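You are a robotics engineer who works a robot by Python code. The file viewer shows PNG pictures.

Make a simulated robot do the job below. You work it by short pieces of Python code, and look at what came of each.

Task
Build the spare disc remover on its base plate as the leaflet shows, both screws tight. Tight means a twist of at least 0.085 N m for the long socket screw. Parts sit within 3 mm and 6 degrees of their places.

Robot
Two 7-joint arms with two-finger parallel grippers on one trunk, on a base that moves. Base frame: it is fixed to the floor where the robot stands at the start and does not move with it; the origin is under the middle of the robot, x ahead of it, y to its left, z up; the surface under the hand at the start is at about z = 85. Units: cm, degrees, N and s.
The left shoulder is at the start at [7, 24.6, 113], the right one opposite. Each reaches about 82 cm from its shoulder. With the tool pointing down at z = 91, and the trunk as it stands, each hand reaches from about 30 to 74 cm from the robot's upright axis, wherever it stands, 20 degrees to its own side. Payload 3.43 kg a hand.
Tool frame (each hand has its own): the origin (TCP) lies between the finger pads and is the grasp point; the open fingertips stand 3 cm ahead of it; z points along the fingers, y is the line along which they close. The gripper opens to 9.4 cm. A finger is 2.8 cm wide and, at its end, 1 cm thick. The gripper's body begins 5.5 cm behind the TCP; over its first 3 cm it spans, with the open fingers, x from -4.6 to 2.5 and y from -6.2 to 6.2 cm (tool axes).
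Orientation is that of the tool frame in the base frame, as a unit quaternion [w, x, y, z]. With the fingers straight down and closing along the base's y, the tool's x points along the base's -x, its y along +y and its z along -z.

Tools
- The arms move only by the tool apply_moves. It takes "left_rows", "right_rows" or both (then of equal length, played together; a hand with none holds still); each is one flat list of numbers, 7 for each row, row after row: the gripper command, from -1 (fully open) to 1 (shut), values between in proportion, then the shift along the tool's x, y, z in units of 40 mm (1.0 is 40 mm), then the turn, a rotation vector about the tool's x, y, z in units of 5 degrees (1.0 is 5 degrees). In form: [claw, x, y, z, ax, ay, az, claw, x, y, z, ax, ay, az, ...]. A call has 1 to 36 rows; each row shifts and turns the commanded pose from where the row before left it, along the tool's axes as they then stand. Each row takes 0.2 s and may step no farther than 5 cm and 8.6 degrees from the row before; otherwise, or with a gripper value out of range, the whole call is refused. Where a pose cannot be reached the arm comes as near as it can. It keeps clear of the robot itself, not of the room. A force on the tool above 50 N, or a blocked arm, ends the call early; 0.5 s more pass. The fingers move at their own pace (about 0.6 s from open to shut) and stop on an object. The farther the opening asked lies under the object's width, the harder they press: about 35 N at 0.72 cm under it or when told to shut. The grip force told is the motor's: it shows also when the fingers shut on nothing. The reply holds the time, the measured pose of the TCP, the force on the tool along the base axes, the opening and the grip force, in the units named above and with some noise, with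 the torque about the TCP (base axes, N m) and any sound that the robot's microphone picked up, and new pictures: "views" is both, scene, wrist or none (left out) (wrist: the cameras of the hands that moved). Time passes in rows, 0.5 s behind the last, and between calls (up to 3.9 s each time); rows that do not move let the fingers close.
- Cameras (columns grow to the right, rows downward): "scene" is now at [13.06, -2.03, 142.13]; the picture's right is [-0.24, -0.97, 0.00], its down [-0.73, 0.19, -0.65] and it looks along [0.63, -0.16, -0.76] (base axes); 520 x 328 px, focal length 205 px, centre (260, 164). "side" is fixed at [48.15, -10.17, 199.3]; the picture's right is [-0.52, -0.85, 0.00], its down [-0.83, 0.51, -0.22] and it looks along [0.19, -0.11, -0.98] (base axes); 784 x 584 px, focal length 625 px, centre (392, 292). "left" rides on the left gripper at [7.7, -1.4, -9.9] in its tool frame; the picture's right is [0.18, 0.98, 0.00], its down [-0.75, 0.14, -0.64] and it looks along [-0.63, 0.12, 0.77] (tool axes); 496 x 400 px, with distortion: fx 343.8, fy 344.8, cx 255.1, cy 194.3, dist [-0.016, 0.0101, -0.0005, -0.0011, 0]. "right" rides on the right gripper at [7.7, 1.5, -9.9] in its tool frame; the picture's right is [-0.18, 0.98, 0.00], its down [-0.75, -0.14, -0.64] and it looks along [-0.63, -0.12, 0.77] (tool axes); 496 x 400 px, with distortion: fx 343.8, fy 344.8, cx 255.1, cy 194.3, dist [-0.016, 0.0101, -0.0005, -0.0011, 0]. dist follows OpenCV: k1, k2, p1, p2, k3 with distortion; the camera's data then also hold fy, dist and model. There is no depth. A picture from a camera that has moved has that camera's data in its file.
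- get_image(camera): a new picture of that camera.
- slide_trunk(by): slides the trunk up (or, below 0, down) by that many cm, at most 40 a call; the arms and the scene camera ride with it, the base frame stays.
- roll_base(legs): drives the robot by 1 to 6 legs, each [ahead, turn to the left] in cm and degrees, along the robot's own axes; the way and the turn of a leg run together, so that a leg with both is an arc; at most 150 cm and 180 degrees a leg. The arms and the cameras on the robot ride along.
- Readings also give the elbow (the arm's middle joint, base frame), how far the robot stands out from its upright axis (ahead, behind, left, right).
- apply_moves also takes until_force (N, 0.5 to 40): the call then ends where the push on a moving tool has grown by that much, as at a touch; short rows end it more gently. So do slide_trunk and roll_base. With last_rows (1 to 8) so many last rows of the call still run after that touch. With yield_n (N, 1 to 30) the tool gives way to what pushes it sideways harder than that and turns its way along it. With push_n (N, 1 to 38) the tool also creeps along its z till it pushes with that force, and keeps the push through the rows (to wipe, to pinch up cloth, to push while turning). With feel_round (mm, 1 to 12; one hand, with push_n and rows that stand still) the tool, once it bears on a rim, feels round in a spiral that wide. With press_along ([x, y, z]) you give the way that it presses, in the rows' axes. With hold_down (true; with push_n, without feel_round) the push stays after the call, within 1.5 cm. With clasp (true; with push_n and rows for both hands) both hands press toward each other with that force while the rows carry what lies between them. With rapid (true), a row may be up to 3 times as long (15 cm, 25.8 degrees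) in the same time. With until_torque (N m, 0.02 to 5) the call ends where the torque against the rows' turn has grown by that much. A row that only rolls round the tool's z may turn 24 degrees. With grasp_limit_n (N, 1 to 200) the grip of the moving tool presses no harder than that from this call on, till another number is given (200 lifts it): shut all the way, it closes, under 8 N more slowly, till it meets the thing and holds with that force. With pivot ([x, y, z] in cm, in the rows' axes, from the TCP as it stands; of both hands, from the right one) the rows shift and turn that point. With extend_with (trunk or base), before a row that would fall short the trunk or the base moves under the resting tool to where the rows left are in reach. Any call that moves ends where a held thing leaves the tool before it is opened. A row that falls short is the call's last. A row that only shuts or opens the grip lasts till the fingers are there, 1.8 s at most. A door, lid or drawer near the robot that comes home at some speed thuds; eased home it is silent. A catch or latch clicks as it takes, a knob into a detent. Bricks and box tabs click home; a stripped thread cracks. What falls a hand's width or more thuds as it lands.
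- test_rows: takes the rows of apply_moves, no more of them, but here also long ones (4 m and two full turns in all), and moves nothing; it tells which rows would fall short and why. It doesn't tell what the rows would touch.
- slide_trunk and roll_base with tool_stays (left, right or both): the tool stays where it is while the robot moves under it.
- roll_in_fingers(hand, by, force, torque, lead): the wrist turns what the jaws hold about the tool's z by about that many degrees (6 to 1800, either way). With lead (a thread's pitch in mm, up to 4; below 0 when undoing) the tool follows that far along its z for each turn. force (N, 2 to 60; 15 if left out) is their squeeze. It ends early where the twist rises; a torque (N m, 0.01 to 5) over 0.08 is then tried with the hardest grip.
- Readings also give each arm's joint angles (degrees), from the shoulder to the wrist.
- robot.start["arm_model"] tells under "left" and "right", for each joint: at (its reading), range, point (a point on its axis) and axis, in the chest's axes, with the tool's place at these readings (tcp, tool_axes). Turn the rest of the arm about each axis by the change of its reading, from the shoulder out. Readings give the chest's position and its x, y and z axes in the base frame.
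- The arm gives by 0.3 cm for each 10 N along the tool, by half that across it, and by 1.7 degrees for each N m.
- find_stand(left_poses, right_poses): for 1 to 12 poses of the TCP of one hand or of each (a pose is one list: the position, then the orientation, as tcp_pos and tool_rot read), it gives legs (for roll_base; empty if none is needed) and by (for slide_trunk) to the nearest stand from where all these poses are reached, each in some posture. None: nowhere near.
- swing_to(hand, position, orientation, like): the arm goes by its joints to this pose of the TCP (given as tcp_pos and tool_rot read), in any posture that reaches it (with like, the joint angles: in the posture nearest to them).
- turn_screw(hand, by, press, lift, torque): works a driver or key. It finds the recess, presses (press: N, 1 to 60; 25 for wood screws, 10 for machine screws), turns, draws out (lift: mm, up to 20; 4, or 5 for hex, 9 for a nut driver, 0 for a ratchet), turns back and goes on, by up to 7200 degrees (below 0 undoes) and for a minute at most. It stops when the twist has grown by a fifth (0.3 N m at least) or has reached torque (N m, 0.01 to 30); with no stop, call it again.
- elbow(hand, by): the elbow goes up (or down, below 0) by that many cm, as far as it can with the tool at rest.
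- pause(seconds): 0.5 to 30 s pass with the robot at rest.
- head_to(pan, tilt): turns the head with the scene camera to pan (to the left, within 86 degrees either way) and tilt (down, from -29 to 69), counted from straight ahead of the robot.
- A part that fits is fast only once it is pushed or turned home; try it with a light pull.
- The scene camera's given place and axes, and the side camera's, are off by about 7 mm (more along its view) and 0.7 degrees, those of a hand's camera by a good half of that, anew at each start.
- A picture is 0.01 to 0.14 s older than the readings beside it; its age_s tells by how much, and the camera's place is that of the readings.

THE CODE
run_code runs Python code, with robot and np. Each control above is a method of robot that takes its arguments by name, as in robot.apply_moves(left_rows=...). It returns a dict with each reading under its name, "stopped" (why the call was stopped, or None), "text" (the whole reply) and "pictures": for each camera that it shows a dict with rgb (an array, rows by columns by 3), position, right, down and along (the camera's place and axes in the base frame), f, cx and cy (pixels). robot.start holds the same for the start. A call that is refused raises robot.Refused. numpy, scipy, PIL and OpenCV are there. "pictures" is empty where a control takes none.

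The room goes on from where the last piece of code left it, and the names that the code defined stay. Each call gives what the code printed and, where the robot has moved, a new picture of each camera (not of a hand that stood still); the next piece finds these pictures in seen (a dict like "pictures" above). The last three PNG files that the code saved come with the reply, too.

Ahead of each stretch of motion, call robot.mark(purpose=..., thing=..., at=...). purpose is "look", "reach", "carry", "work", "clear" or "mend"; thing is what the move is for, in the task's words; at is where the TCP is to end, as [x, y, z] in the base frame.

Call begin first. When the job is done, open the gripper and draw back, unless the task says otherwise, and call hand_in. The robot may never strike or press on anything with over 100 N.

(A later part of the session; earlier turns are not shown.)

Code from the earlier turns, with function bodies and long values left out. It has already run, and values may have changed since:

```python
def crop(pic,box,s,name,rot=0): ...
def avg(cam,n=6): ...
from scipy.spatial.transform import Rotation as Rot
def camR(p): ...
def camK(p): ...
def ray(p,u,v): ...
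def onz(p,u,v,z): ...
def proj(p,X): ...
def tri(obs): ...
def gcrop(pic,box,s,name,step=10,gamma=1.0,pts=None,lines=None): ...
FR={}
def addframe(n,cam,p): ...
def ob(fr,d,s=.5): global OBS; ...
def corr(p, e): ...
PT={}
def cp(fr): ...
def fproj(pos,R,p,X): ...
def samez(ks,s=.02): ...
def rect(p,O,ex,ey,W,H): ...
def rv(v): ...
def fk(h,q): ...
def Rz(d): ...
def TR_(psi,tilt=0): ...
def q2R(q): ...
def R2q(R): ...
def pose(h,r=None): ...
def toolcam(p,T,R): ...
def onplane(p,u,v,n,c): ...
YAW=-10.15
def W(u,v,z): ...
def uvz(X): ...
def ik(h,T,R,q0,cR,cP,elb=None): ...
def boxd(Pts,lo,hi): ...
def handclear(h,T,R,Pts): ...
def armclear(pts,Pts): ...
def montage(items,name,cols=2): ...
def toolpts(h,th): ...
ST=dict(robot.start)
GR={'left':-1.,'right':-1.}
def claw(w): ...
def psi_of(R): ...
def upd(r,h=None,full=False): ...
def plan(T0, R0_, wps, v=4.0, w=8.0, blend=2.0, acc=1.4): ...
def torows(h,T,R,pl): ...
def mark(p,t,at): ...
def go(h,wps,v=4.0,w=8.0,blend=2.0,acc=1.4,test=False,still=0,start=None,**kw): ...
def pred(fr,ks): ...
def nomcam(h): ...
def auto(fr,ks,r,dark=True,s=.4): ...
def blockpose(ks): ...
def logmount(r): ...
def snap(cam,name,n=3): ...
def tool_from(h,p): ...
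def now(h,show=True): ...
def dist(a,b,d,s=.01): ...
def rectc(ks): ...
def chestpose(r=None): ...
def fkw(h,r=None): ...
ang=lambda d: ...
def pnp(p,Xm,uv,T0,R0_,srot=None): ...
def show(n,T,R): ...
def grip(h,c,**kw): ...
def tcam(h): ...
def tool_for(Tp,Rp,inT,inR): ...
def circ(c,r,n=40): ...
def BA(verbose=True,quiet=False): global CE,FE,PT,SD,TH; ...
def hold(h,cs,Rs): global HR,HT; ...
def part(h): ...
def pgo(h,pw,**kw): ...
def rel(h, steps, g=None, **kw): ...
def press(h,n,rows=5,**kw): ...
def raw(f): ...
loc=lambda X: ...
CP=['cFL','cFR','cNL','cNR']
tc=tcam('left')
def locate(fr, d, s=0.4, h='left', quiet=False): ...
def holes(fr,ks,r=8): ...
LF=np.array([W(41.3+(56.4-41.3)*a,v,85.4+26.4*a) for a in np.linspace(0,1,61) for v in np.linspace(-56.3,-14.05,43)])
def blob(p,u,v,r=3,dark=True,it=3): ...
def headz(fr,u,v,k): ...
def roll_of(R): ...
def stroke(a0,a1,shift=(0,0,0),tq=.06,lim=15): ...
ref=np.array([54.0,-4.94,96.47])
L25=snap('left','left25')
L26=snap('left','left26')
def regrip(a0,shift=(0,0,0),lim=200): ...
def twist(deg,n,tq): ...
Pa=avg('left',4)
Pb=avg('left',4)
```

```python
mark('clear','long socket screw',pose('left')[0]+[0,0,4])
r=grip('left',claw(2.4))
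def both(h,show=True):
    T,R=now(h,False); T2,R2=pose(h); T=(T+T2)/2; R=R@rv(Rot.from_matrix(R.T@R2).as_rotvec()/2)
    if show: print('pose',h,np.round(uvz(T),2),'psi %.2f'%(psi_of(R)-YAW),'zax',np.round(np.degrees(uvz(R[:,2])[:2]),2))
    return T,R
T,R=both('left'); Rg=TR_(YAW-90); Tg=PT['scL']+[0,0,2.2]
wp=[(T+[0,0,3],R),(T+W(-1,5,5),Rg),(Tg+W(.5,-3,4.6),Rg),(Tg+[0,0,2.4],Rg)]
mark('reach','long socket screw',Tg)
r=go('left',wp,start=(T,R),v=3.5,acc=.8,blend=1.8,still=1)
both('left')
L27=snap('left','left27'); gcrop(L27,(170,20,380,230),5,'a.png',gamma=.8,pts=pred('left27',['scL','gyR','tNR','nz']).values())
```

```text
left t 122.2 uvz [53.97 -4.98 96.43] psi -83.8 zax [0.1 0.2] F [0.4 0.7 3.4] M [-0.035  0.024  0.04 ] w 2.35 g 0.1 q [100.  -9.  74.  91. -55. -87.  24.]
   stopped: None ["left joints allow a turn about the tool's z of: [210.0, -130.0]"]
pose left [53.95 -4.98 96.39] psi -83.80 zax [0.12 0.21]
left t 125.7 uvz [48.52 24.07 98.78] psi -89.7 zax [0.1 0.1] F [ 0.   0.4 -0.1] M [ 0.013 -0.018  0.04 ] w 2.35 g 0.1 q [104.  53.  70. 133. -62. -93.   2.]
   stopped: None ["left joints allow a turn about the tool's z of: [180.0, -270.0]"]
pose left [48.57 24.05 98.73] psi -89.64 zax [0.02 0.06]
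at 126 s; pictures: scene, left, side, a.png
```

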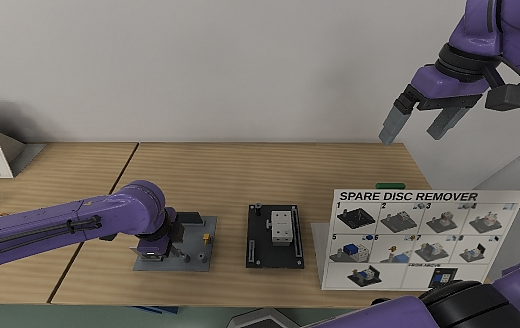

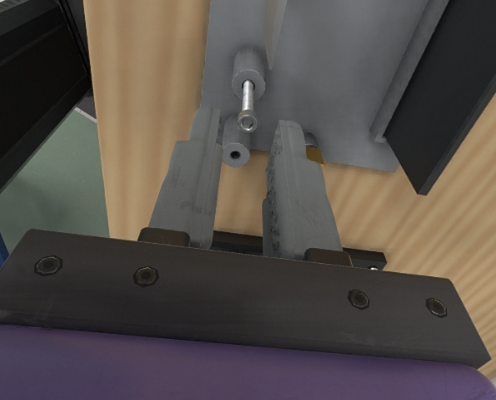

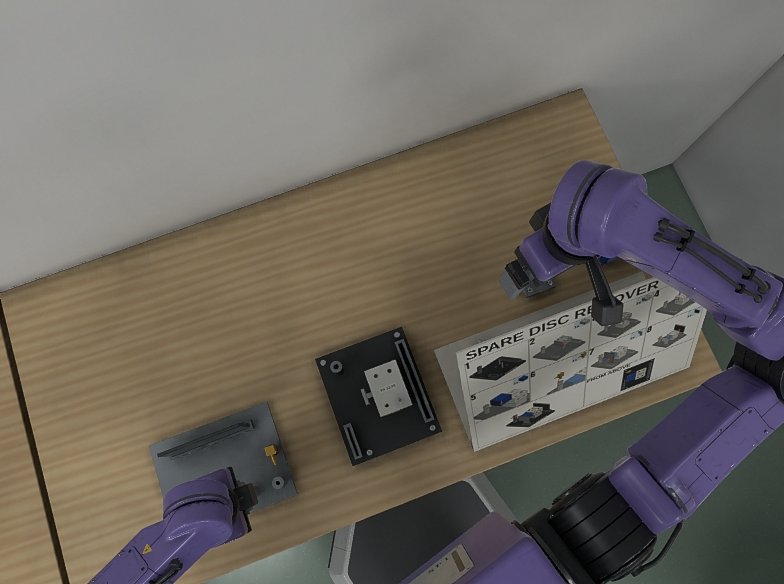

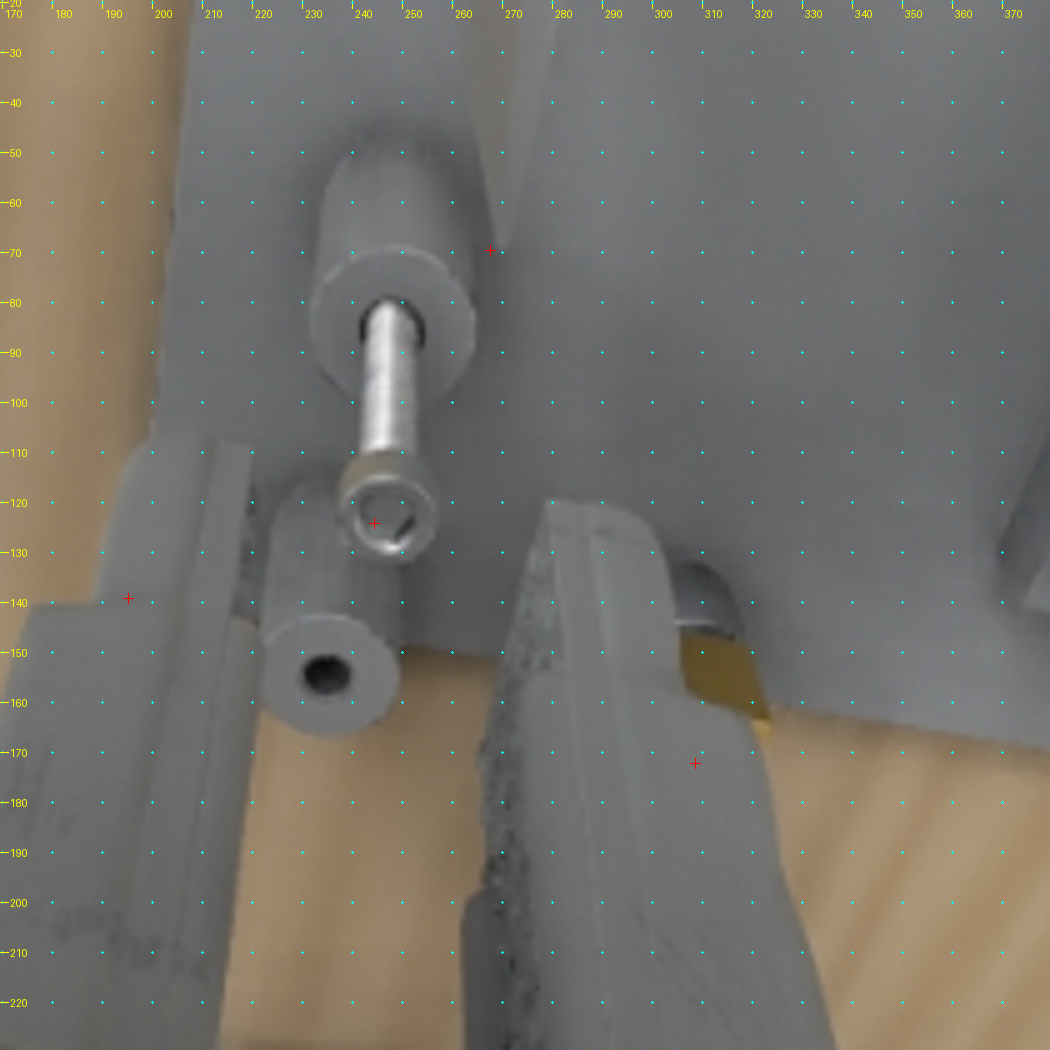

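```python
ob('left27',dict(scL=(247.3,123.2),gyR=(269.7,69)),.6)
T,R=both('left'); x=onz(tc,247.3,123.2,T[2]-PT['scL'][2]); d=uvz(R@(x-[0,0,2.25])); print(x,d)
r=rel('left',[(d[0],d[1],d[2]*.4,1),(0,0,d[2]*.4,1),(0,0,d[2]*.2,1)],g=claw(2))
r=grip('left',1)
T,R=both('left'); L28=snap('left','left28')
assert .7<r['left_gripper_width']<1.1
Th=np.r_[PT['cFL'][:2],105.2]; Rh=TR_(YAW+20)
print([(a,round(handclear('left',np.r_[Th[:2],96.5],TR_(YAW-90-a),LF),1)) for a in range(-140,181,20)])
wp=[(T+[0,0,6.5],R),(T+W(1,-3,9.5),TR_(YAW-85)),(Th+W(-.5,1.5,1),Rh),(Th,Rh)]
go('left',wp,start=(T,R),test=True,v=3,acc=.8,blend=1.3,w=8.4)
mark('carry','long socket screw',Th-[0,0,8.6])
r=go('left',wp,start=(T,R),v=3,acc=.8,blend=1.3,w=8.4,still=1)
T,R=both('left')
L29=snap('left','left29')
montage([(L28,(190,40,310,190),5,dict(gamma=.8)),(L29,(190,0,310,190),5,dict(gamma=.8,pts=pred('left29',CP).values()))],'a.png')
```

```text
pose left [48.57 24.05 98.73] psi -89.64 zax [0.02 0.06]
[0.073 0.093 4.628] [ 0.093  0.075 -2.378]
left t 126.9 uvz [48.78 24.31 96.43] psi -89.7 zax [0.1 0.1] F [ 0.9 -0.4 -0.2] M [-0.021  0.006  0.   ] w 1.96 g 0.1 q [101.  52.  68. 132. -67. -90.   1.]
   stopped: None ["left joints allow a turn about the tool's z of: [180.0, -270.0]"]
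left t 127.4 uvz [48.79 24.3  96.38] psi -89.7 zax [-0.   0.2] F [ 0.2 -0.9  0.2] M [ 0.018  0.013 -0.02 ] w 0.88 g 35.2 q [101.  52.  68. 132. -67. -90.   1.]
   stopped: None ["left joints allow a turn about the tool's z of: [180.0, -270.0]"]
pose left [48.77 24.22 96.4 ] psi -89.65 zax [-0.06  0.09]
[(-140, np.float64(0.7)), (-120, np.float64(3.0)), (-100, np.float64(5.7)), (-80, np.float64(5.9)), (-60, np.float64(5.8)), (-40, np.float64(4.7)), (-20, np.float64(5.0)), (0, np.float64(6.8)), (20, np.float64(7.6)), (40, np.float64(6.7)), (60, np.float64(5.0)), (80, np.float64(4.7)), (100, np.float64(5.9)), (120, np.float64(5.8)), (140, np.float64(5.7)), (160, np.float64(5.7)), (180, np.float64(2.0))]
21 rows; leaflet clearance 5.4 every row is in reach
left t 132.0 uvz [ 58.94  -2.55 105.09] psi 19.9 zax [0.  0.4] F [ 0.4  0.5 -0.8] M [-0.005  0.03   0.01 ] w 0.88 g 35.2 q [125. -12.  64.  84. -27. -78. 106.]
   stopped: None ["left joints allow a turn about the tool's z of: [330.0, -40.0]"]
pose left [ 58.96  -2.59 105.08] psi 19.93 zax [0.04 0.32]
at 132 s; pictures: scene, left, side, a.png
```

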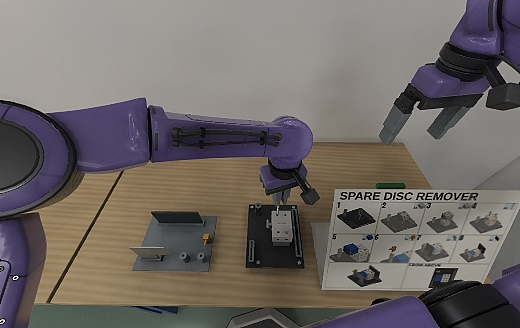

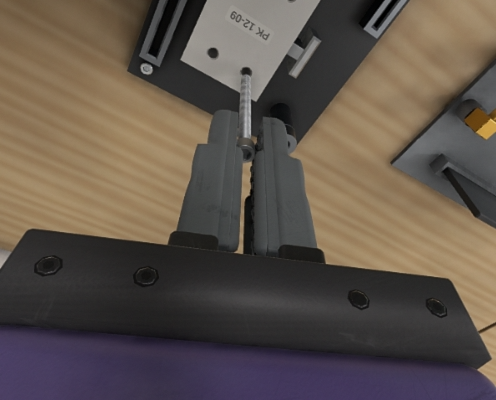

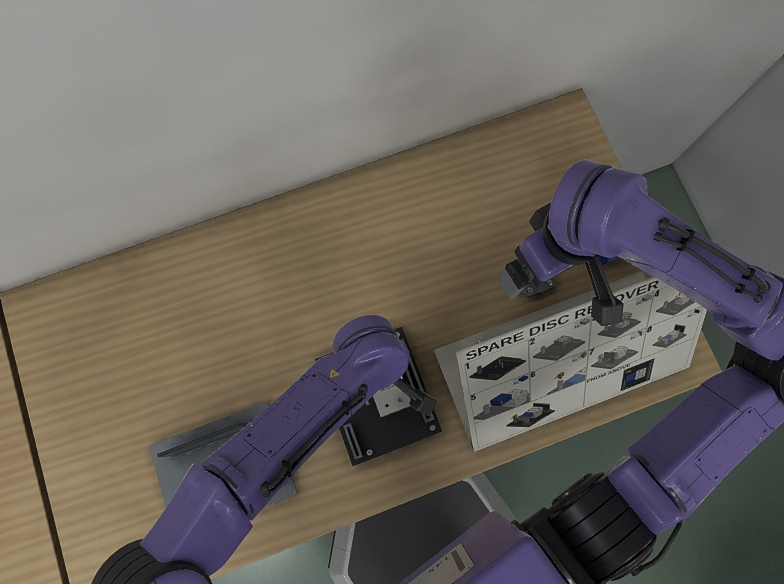

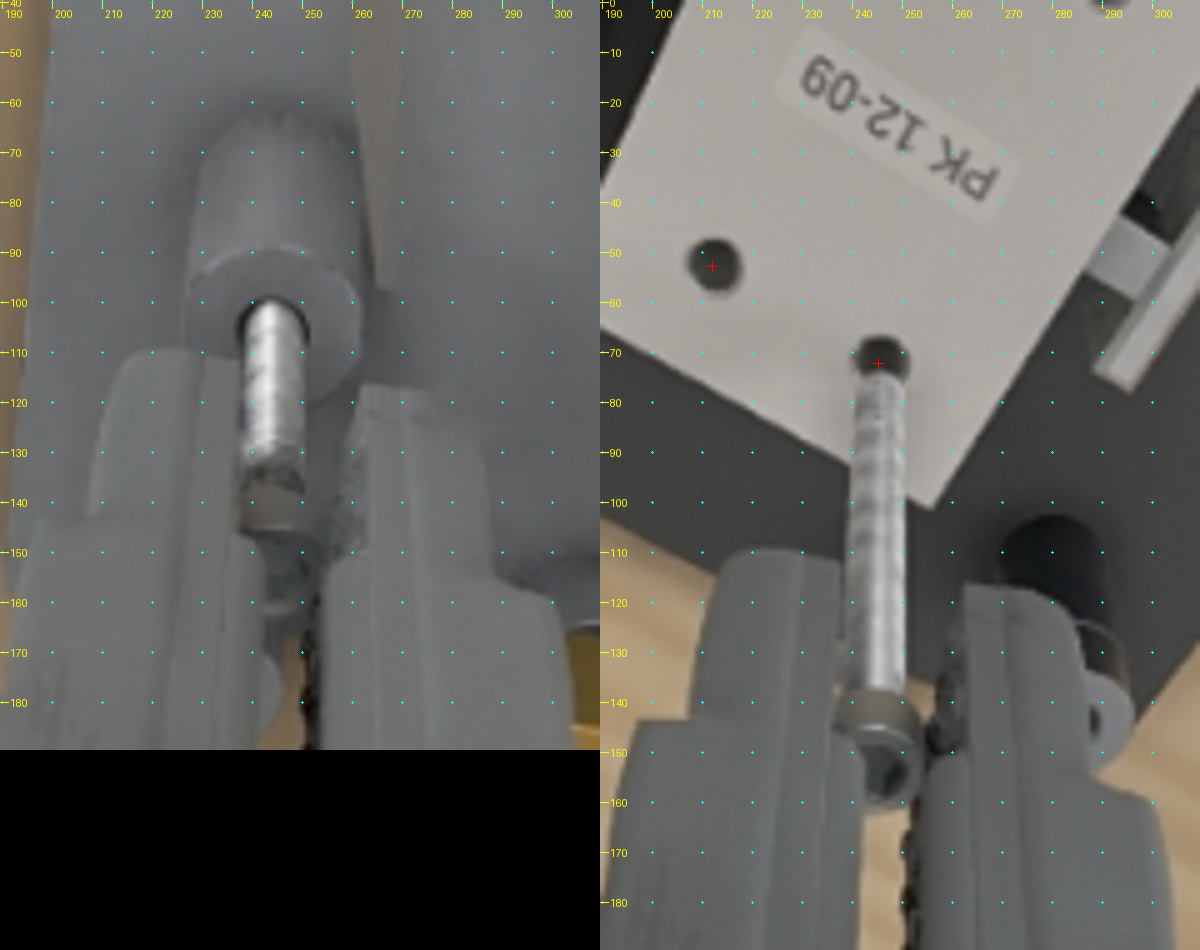

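```python
def lm(fr):
    d=holes(fr,['cFR'],8); d['sFR']=np.array(blob(FR[fr][1],*pred(fr,['sFR'])['sFR'],9,False,6)); return d
T,R=locate('left29',lm('left29')|{'cFL':(245.6,71.9)})
tip=onz(tc,245.3,76.5,10.9); print(tip); e=uvz(T+R@tip-PT['cFL']); print(e)
r=rel('left',[(-e[0]*.4,-e[1]*.4,-.5,2)])
L30=snap('left','left30'); T,R=locate('left30',lm('left30')); e=uvz(T+R@tip-PT['cFL']); print(e)
gcrop(L30,(200,40,275,110),12,'a.png',pts=list(pred('left30',['cFL','cFR']).values()))
```

```text
located [ 58.994  -2.649 105.091] psi 19.95 zax [0.08 0.26] rms 0.13
[-0.093 -0.087 10.9  ]
[-0.048 -0.044  0.903]
left t 132.8 uvz [ 59.14  -2.65 104.67] psi 19.8 zax [-0.1  0.2] F [ 0.  -0.2 -0.1] M [0.026 0.025 0.01 ] w 0.88 g 34.4 q [125. -12.  64.  84. -27. -78. 106.]
   stopped: None ["left joints allow a turn about the tool's z of: [330.0, -40.0]"]
located [ 59.023  -2.698 104.68 ] psi 19.96 zax [0.11 0.3 ] rms 0.17
[-0.013 -0.085  0.492]
at 133 s; pictures: scene, left, side, a.png
```

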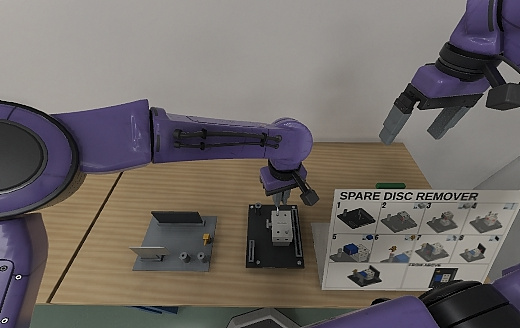

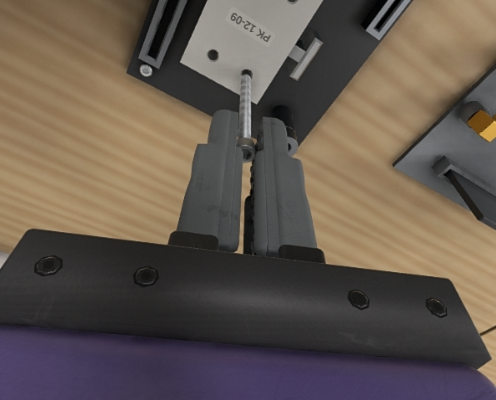

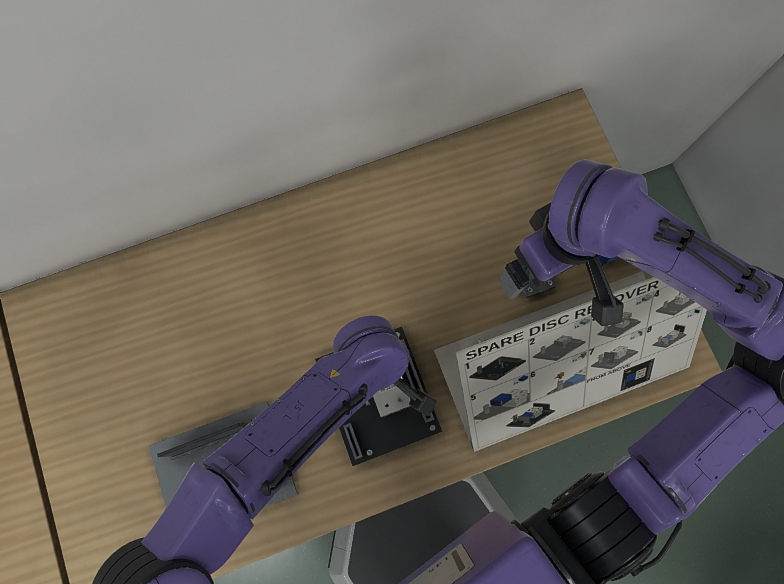

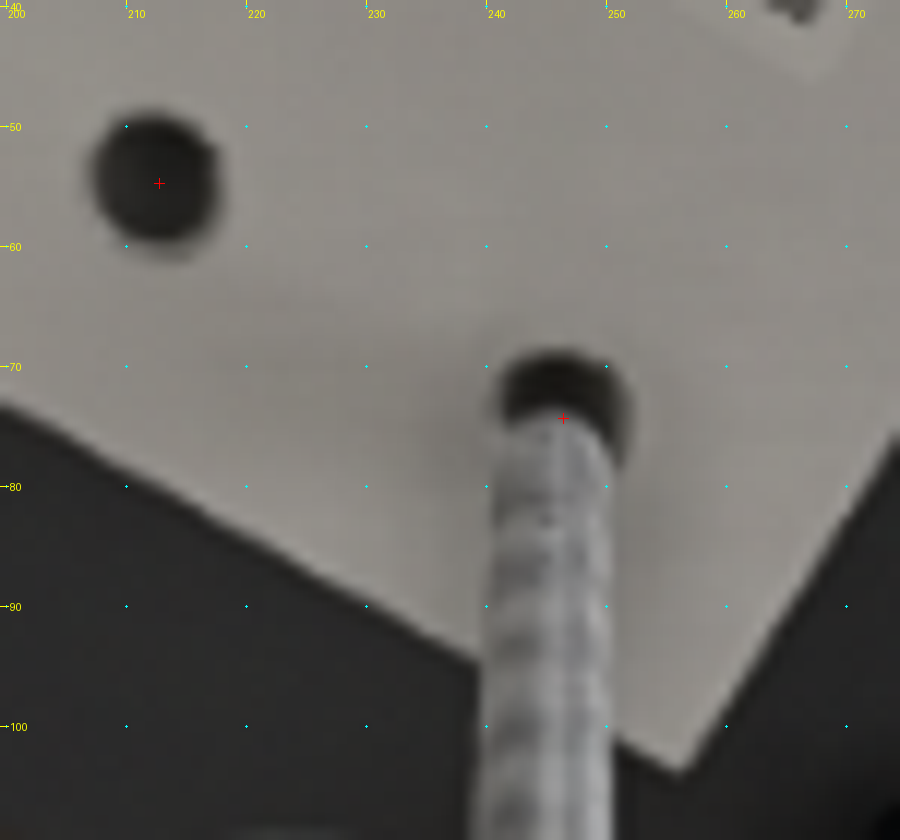

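```python
r=rel('left',[(.01,.08,-.05,1),(0,0,-.9,6),(.03,0,-6.6,16),(0,0,-.84,7)],until_force=4)
L31=snap('left','left31'); T,R=locate('left31',holes('left31',['cNL'],12)|{'sFR':np.array(blob(L31,*pred('left31',['sFR'])['sFR'],9,False,6))})
gcrop(L31,(110,0,340,200),5,'a.png',pts=list(pred('left31',CP+['sFR']).values()))
```

```text
left t 138.9 uvz [58.96 -2.53 96.66] psi 19.9 zax [0.2 0.3] F [-0.4  1.1 -0.8] M [0.036 0.027 0.   ] w 0.88 g 34.6 q [118. -16.  57.  84. -35. -68. 104.]
   stopped: stopped in row 28 (left hand): the force on the tool changed by as much as was asked; the commanded pose now lies on the row's line, as far along as the tool got ["left joints allow a turn about the tool's z of: [310.0, -30.0]", "stopped in row 28 (left hand): the force on the tool changed by as much as was asked; the commanded pose now lies on the row's line, as far along as the tool got"]
located [59.017 -2.687 96.72 ] psi 19.84 zax [0.15 0.33] rms 0.05
at 139 s; pictures: scene, left, side, a.png
```

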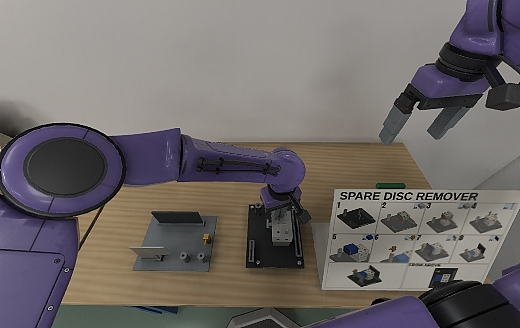

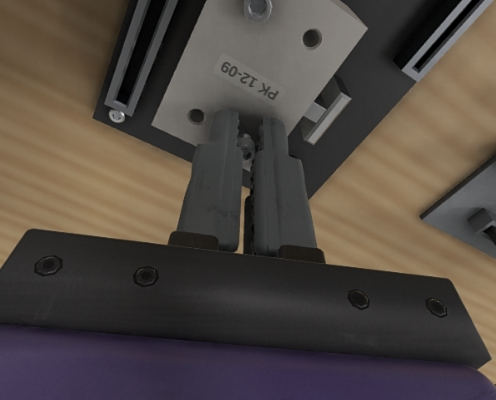

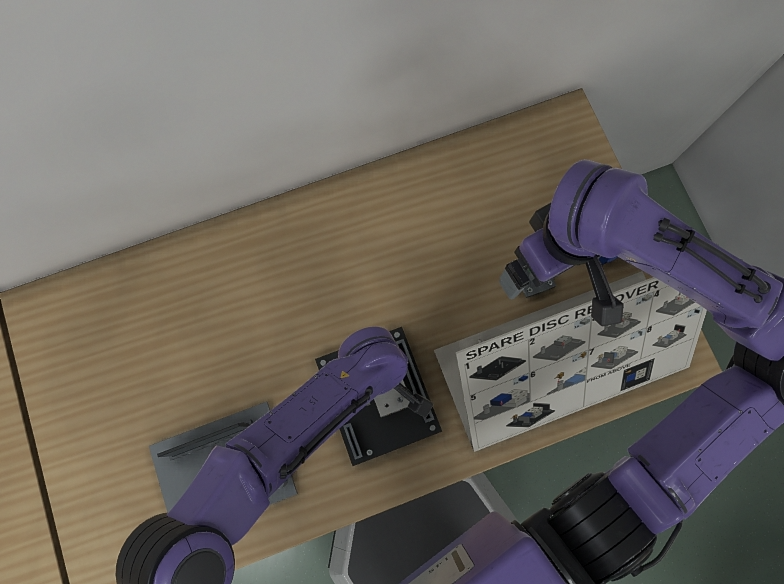

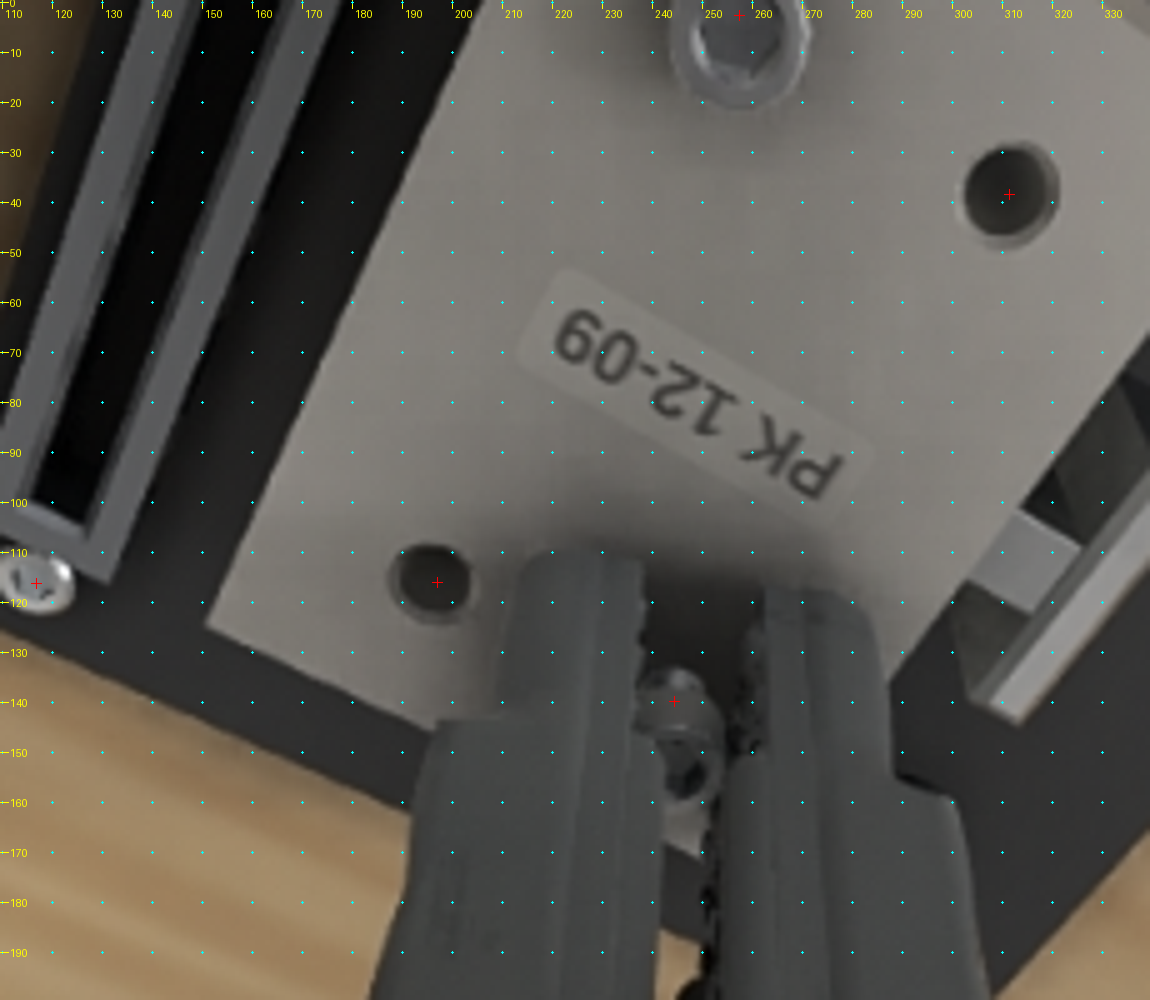

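```python
mark('work','long socket screw',T)
pv=R.T@(PT['cFL']+[0,0,.8]-T); print(pv)
rows=[1,0,0,.015,0,0,1.6]+[1,0,0,0,0,0,(255-8)/11/5]*11
try:
    print(robot.test_rows(left_rows=rows)['text'])
    r=upd(robot.apply_moves(left_rows=rows,pivot=[float(pv[0]),float(pv[1]),0],until_torque=.08,grasp_limit_n=15,views='none'),'left')
except robot.Refused as ex: print('refused',ex)
L32=snap('left','left32'); both('left')
gcrop(L32,(150,60,380,260),5,'a.png',pts=list(pred('left32',CP+['sFR']).values()))
```

```text
[-0.164  0.011  2.633]
every row is in reach
left t 141.8 uvz [59.26 -2.77 96.68] psi 124.7 zax [ 0.1 -0.1] F [ 2.4 -1.9 -2.4] M [-0.034 -0.037  0.01 ] w 0.93 g 14.7 q [  79.   -5.   91.   83.  -65. -110. -127.]
   stopped: None ["left joints allow a turn about the tool's z of: [50.0, -290.0]"]
pose left [59.25 -2.72 96.71] psi 124.76 zax [ 0.09 -0.12]
at 142 s; pictures: scene, left, side, a.png
```

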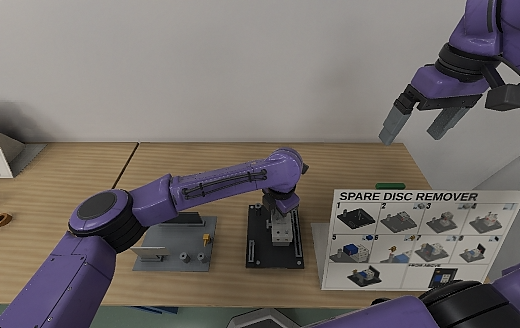

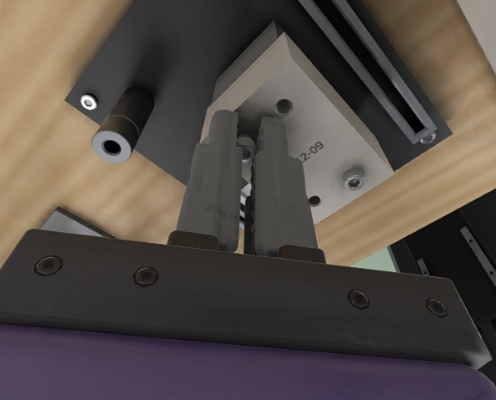

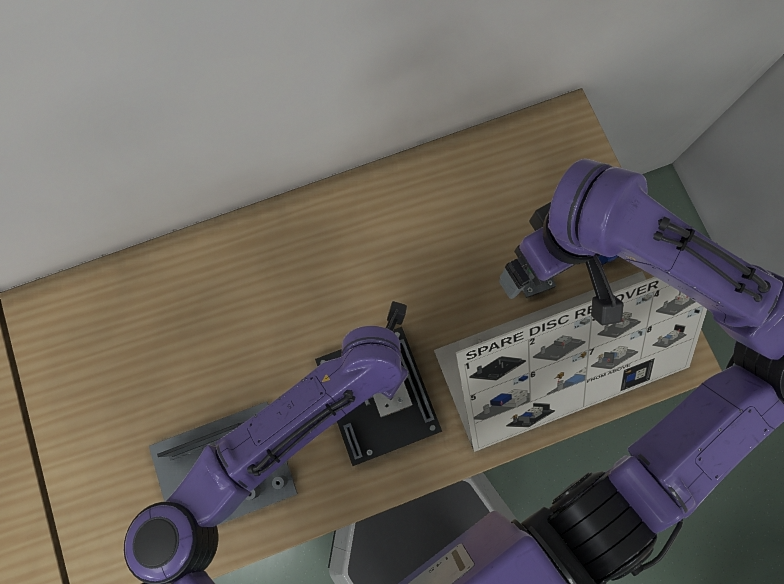

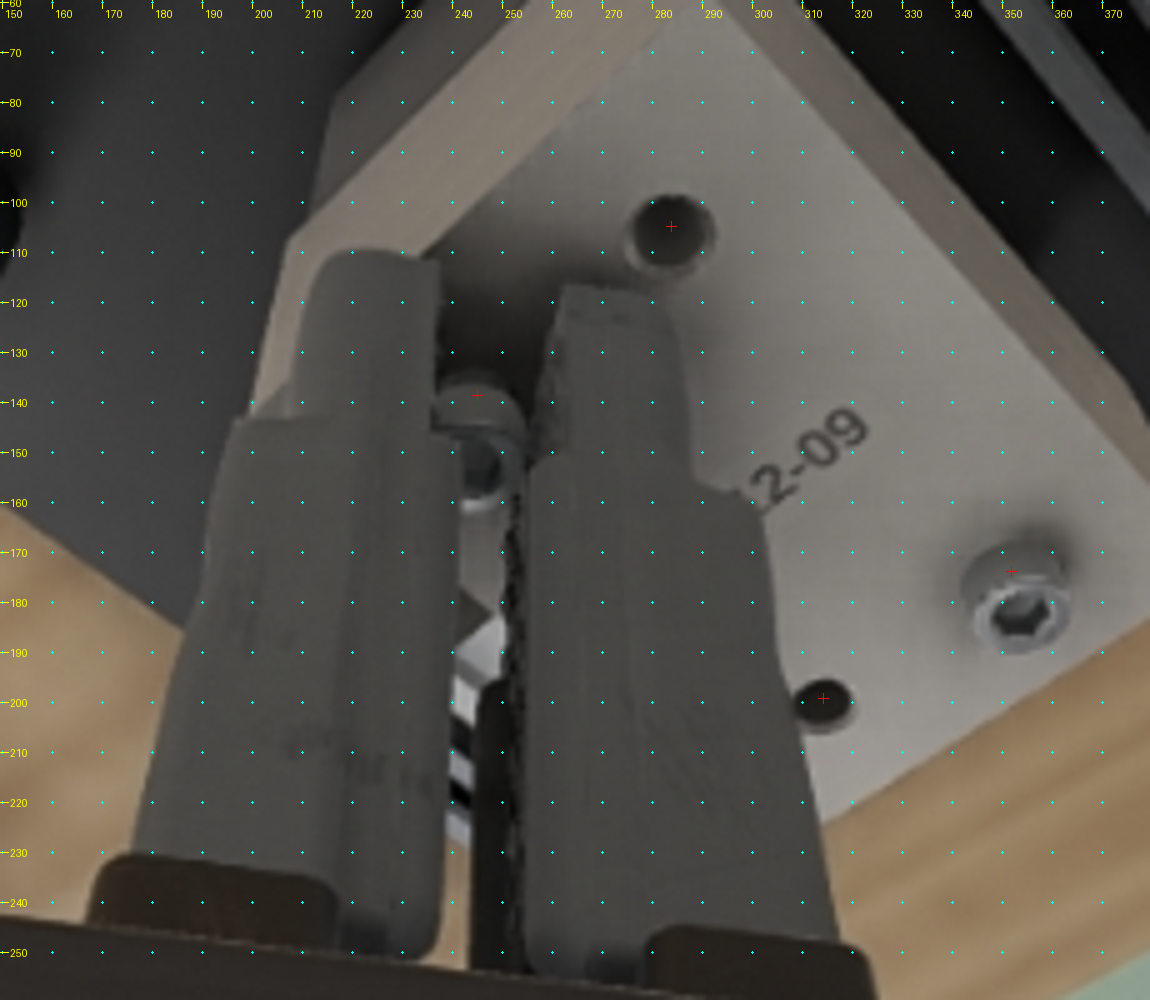

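```python
ref=np.array([59.19,-2.61,96.56])
for i in range(7):
    d=ref-(uvz(pose('left')[0])-uvz(ST['left_force'])*.02)
    r=stroke(-110,165,shift=tuple(d*(.9 if i==0 else .6)))
    if r['stopped'] or np.linalg.norm(r['left_force'])>12: break
L33=snap('left','left33'); both('left')
gcrop(L33,(150,60,380,260),5,'a.png',pts=list(pred('left33',CP+['sFR']).values()))
```

```text
left t 146.0 uvz [59.33 -2.57 96.52] psi 20.0 zax [-0.   0.1] F [-1.2  1.3  0.6] M [0. 0. 0.] w 0.92 g 16.3 q [117. -16.  57.  83. -36. -68. 104.]
   stopped: None ["left joints allow a turn about the tool's z of: [310.0, -30.0]"]
left t 148.9 uvz [59.25 -2.43 96.54] psi 105.0 zax [-0.1  0.2] F [-0.7 -0.   0.6] M [-0.015  0.028  0.03 ] w 0.89 g 16.3 q [  77.   -5.   93.   83.  -66. -114. -145.]
   stopped: None ["left joints allow a turn about the tool's z of: [30.0, -310.0]"]
left t 153.3 uvz [59.25 -2.45 96.56] psi 20.0 zax [ 0.1 -0.3] F [ 1.3  0.9 -0.1] M [ 0.097 -0.033 -0.01 ] w 0.89 g 16.0 q [116. -15.  58.  84. -36. -68. 104.]
   stopped: None ["left joints allow a turn about the tool's z of: [310.0, -30.0]"]
left t 156.4 uvz [59.28 -2.45 96.49] psi 104.9 zax [-0.   0.2] F [-2.4  2.6 -0.3] M [0.078 0.075 0.   ] w 0.87 g 15.9 q [  77.   -5.   93.   83.  -66. -113. -146.]
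   stopped: None ["left joints allow a turn about the tool's z of: [30.0, -310.0]"]
left t 160.6 uvz [59.15 -2.68 96.62] psi 20.1 zax [0.1 0.3] F [-1.4  2.8  0.7] M [ 0.041 -0.003  0.01 ] w 0.89 g 14.9 q [117. -16.  57.  84. -36. -68. 105.]
   stopped: None ["left joints allow a turn about the tool's z of: [310.0, -30.0]"]
left t 163.6 uvz [59.19 -2.66 96.51] psi 105.1 zax [0. 0.] F [2.6 0.7 0.8] M [ 0.017 -0.038  0.03 ] w 0.88 g 14.5 q [  76.   -5.   94.   83.  -67. -114. -145.]
   stopped: None ["left joints allow a turn about the tool's z of: [30.0, -310.0]"]
left t 167.8 uvz [59.08 -2.59 96.64] psi 20.1 zax [-0.1  0.2] F [-0.5  0.4  0.6] M [ 0.021 -0.006 -0.01 ] w 0.88 g 17.6 q [117. -15.  58.  84. -36. -69. 105.]
   stopped: None ["left joints allow a turn about the tool's z of: [310.0, -40.0]"]
left t 170.7 uvz [59.33 -2.57 96.68] psi 104.9 zax [0.1 0.1] F [1.8 2.5 1.2] M [ 0.076 -0.027  0.   ] w 0.86 g 15.6 q [  76.   -5.   94.   83.  -67. -115. -145.]
   stopped: None ["left joints allow a turn about the tool's z of: [30.0, -310.0]"]
left t 174.9 uvz [58.96 -2.63 96.7 ] psi 20.2 zax [-0.1  0.2] F [-0.9  2.1  1.4] M [0.038 0.017 0.   ] w 0.91 g 16.7 q [116. -15.  58.  84. -36. -69. 105.]
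   stopped: None ["left joints allow a turn about the tool's z of: [310.0, -40.0]"]
left t 177.9 uvz [59.33 -2.75 96.56] psi 104.8 zax [0.2 0.3] F [ 3.  -0.1  0.7] M [ 0.009 -0.049  0.01 ] w 0.91 g 16.2 q [  77.   -5.   93.   83.  -66. -114. -145.]
   stopped: None ["left joints allow a turn about the tool's z of: [30.0, -320.0]"]
left t 182.0 uvz [59.09 -2.53 96.53] psi 20.2 zax [0.1 0. ] F [-0.4  1.   0.1] M [0.039 0.007 0.   ] w 0.91 g 17.7 q [115. -14.  59.  84. -38. -70. 107.]
   stopped: None ["left joints allow a turn about the tool's z of: [310.0, -40.0]"]
left t 184.8 uvz [59.27 -2.51 96.7 ] psi 151.9 zax [0.3 0.4] F [-0.1  1.2  0.8] M [ 0.045 -0.022  0.01 ] w 0.9 g 17.5 q [  82.   -5.   88.   83.  -64. -107. -100.]
   stopped: stopped in row 12 (left hand): the torque grew by the amount asked; the commanded pose is now the measured one ["left joints allow a turn about the tool's z of: [80.0, -270.0]", 'stopped in row 12 (left hand): the torque grew by the amount asked; the commanded pose is now the measured one']
pose left [59.25 -2.57 96.63] psi 151.88 zax [0.24 0.5 ]
at 185 s; pictures: scene, left, side, a.png
```

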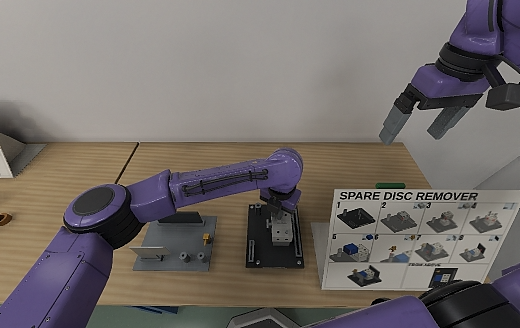

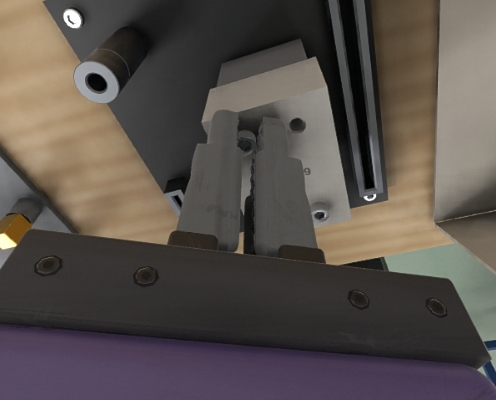

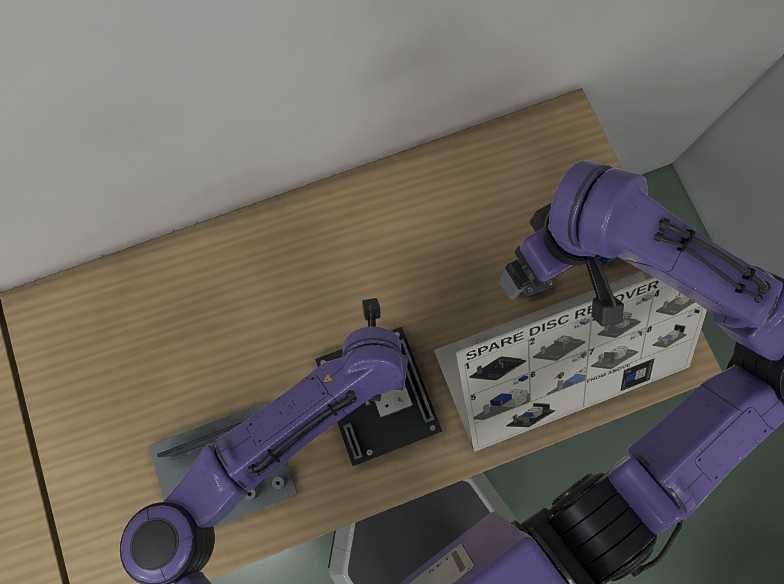

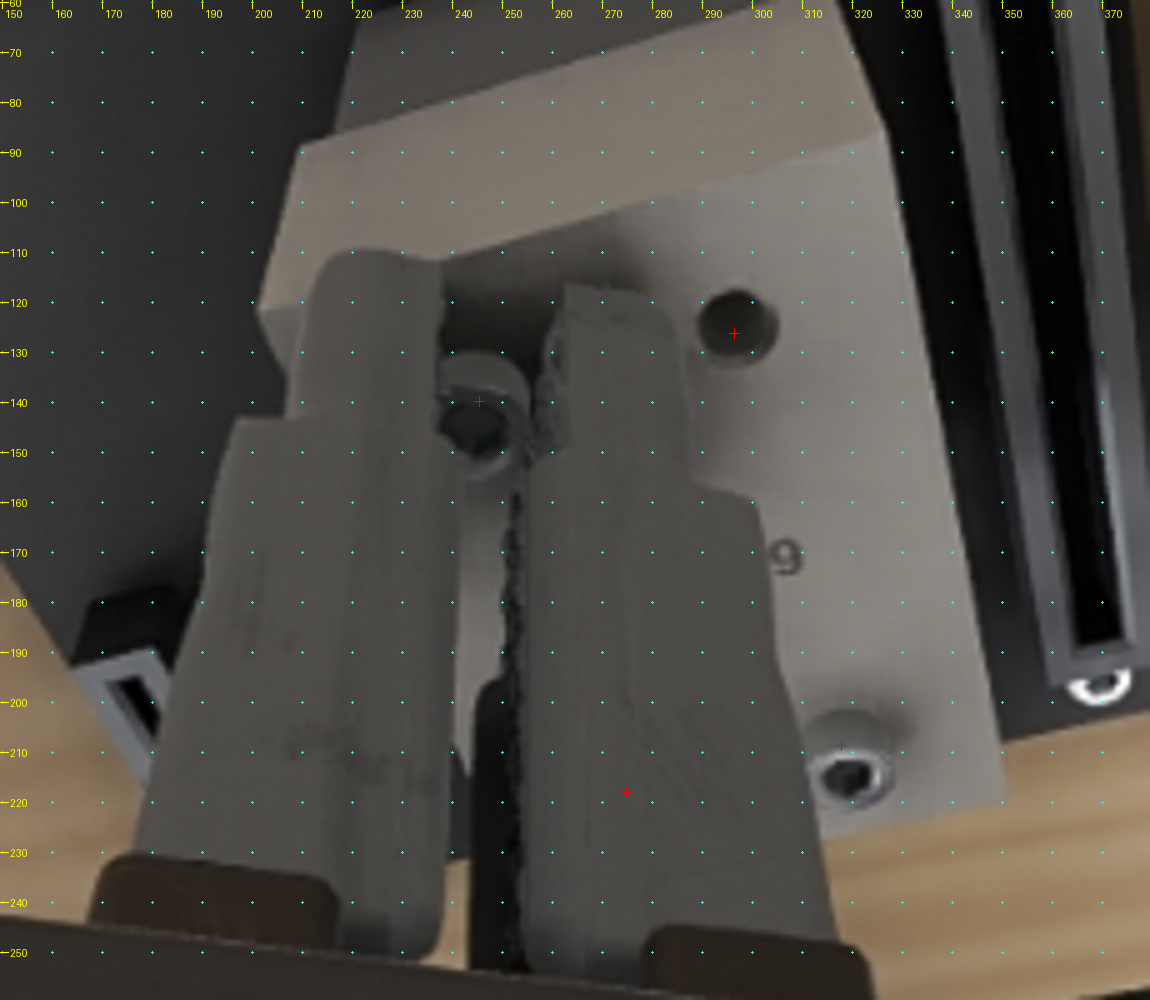

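```python
mark('clear','long socket screw',pose('left')[0]+[0,0,5])
r=grip('left',claw(3.2),grasp_limit_n=200)
L34=snap('left','left34')
def go2(wl,wr,kl={},kr={},test=False,**kw):
    sl,sr=both('left'),both('right'); pl,pr=plan(*sl,wl,**kl),plan(*sr,wr,**kr); n=max(len(pl),len(pr))+1
    print(len(pl),len(pr),'clear',min(handclear('left',a,b,LF) for a,b,_ in pl),min(handclear('right',a,b,LF) for a,b,_ in pr))
    pl+=[pl[-1]]*(n-len(pl)); pr+=[pr[-1]]*(n-len(pr))
    a,ga=torows('left',*sl,pl); b,gb=torows('right',*sr,pr)
    tx=robot.test_rows(left_rows=a,right_rows=b)['text']; print(tx)
    if test or 'fall short' in tx: return pl,pr
    r=robot.apply_moves(left_rows=a,right_rows=b,views='none',**kw); GR['left'],GR['right']=ga,gb; return upd(r)
def sim(h,pl):
    q=np.array(ST[h+'_joint angles'],float); cP,cR=chestpose(); out=[]
    for T,R,_ in pl:
        q,e,pts=ik(h,T,R,q,cR,cP); out.append((round(pts[3][2]),round(armclear(pts,LF),1)))
    print([(int(a),float(b)) for a,b in out[::2]],np.round(q))
T,R=both('left')
wl=[(T+[0,0,3],TR_(YAW+165)),(W(57,7,102.5),TR_(YAW-100)),(W(54.1,18.6,101),TR_(YAW))]
kH=uvz(PT['kH']); print(kH,[uvz(PT[k]) for k in('kFL','kNL','kNR')])
wr=[(W(kH[0],kH[1],113),TR_(YAW+75),claw(5)),(W(kH[0],kH[1],105),TR_(YAW+90),claw(5))]
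kl=dict(v=3,w=8.4,acc=1.2,blend=1.5); kr=dict(v=2.2,w=5,acc=.6,blend=3)
pl,pr=go2(wl,wr,kl,kr,test=True); sim('right',pr)
```

```text
left t 185.3 uvz [59.13 -2.5  96.57] psi 151.9 zax [0.3 0.4] F [ 0.8  0.3 -0.5] M [ 0.013 -0.018  0.04 ] w 3.23 g 0.0 q [  82.   -5.   88.   84.  -64. -107. -100.]
   stopped: None ["left joints allow a turn about the tool's z of: [80.0, -270.0]"]
pose left [59.1  -2.55 96.51] psi 151.85 zax [0.22 0.47]
[ 66.67  -36.938  97.658] [array([ 68.584, -34.818,  86.182]), array([ 64.592, -34.807,  86.181]), array([ 64.536, -38.838,  86.182])]
pose left [59.1  -2.55 96.51] psi 151.85 zax [0.22 0.47]
pose right [ 61.59 -27.01 125.16] psi 9.01 zax [0.16 0.11]
27 21 clear 5.670216206580908 3.201965641111754
right hand would fall short: row 5, 7 (row 5: joint 1, 6 at its end (1 is at the shoulder); short by 1.4 cm and 5.0 degrees; another posture of the arm reaches the last pose; with extend_with the robot looks for a place from which the rows are in reach)
[(127, 15.5), (126, 14.7), (124, 13.3), (123, 11.9), (122, 11.4), (122, 10.8), (121, 10.0), (120, 9.2), (120, 8.0), (119, 6.0), (119, 5.1), (119, 5.1), (119, 5.1), (119, 5.1)] [ 119.  102.   69.  113.  -49. -124.  -19.]
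at 185 s; pictures: scene, left, side
```

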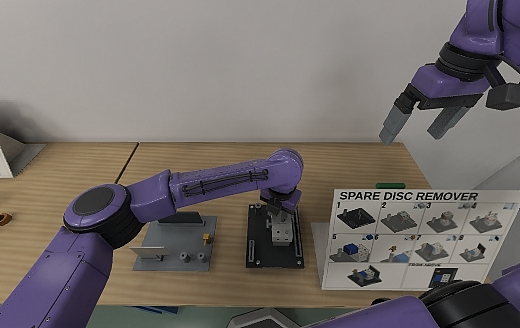

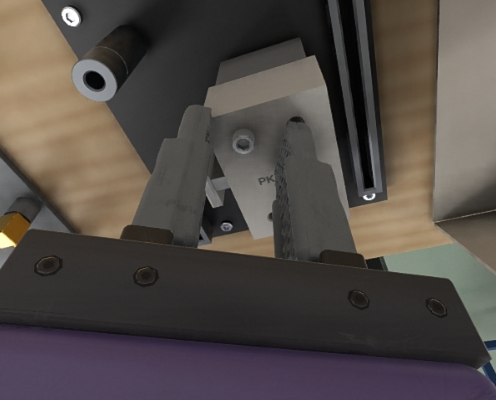

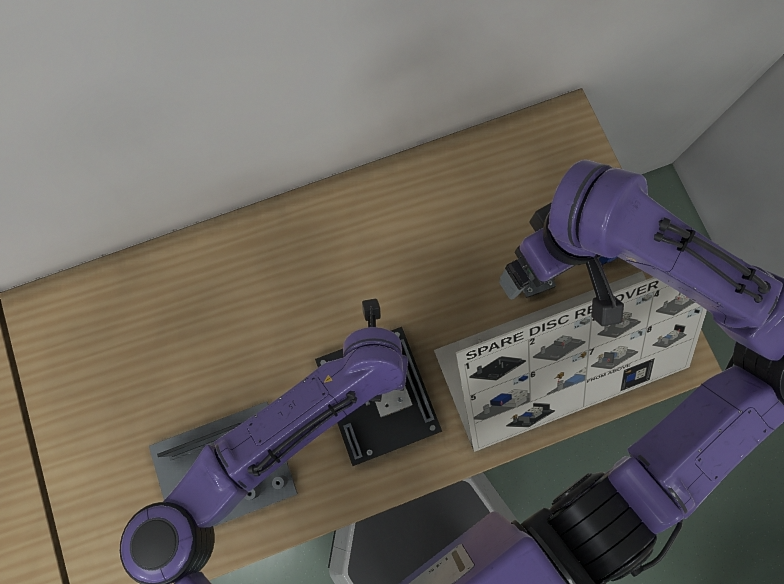

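```python
cP,cR=chestpose(); q0=np.array(ST['right_joint angles'],float)
Tk=W(66.62,-36.87,105); Rk=TR_(YAW+90)
q1,e,pts=ik('right',Tk,Rk,np.array([142,41,16,103,-37,-64,-52.]),cR,cP,elb=137); print(np.round(q1),e,uvz(pts[3]))
for s in np.linspace(0,1,11):
    t,rr,pts,_=fk('right',q0+(q1-q0)*s); t=cP+cR@t; rr=cR@rr; pts=pts@cR.T+cP
    print(np.round(uvz(t),1),round(psi_of(rr)-YAW),round(handclear('right',t,rr,LF),1),round(armclear(pts,LF),1))
```

```text
[169.  25. -32. 114.  -7. -53. -84.] 0.008494756226413441 [ 41.353 -32.478 145.647]
[ 61.6 -27.  125.1] 9 10.7 15.5
[ 60.6 -24.5 122.6] 21 8.4 16.6
[ 59.8 -22.5 120.2] 31 6.0 17.4
[ 59.4 -21.  117.7] 38 3.5 15.1
[ 59.4 -20.1 115. ] 45 1.2 12.7
[ 59.9 -20.1 112.3] 52 0.0 10.8
[ 60.9 -21.1 109.7] 59 0.0 9.3
[ 62.2 -23.3 107.3] 67 0.8 8.3
[ 63.8 -26.7 105.5] 74 2.4 7.7
[ 65.3 -31.3 104.6] 81 3.3 7.4
[ 66.6 -36.9 105. ] 90 4.0 7.2
at 185 s; pictures: none, as the robot has not moved
```

```python
wr=[(W(61.8,-26.8,120),TR_(YAW+30),claw(5)),(W(66.62,-35,112),TR_(YAW+78),claw(5)),(Tk,Rk,claw(5))]
kr=dict(v=2,w=5,acc=.6,blend=2.5)
pl,pr=go2(wl,wr,kl,kr,test=True); sim('right',pr)
```

```text
pose left [59.1  -2.55 96.51] psi 151.85 zax [0.22 0.47]
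pose right [ 61.59 -27.01 125.16] psi 9.01 zax [0.16 0.11]
27 21 clear 5.670216206580908 2.2626537216973825
every row is in reach
[(127, 15.4), (126, 14.4), (124, 13.0), (123, 11.8), (121, 10.6), (120, 9.4), (119, 8.1), (118, 6.8), (116, 5.1), (113, 2.9), (112, 1.9), (112, 1.9), (112, 1.9), (112, 1.9)] [ 162.  111.   36.  114.  -43. -147.   -4.]
at 185 s; pictures: scene, side
```

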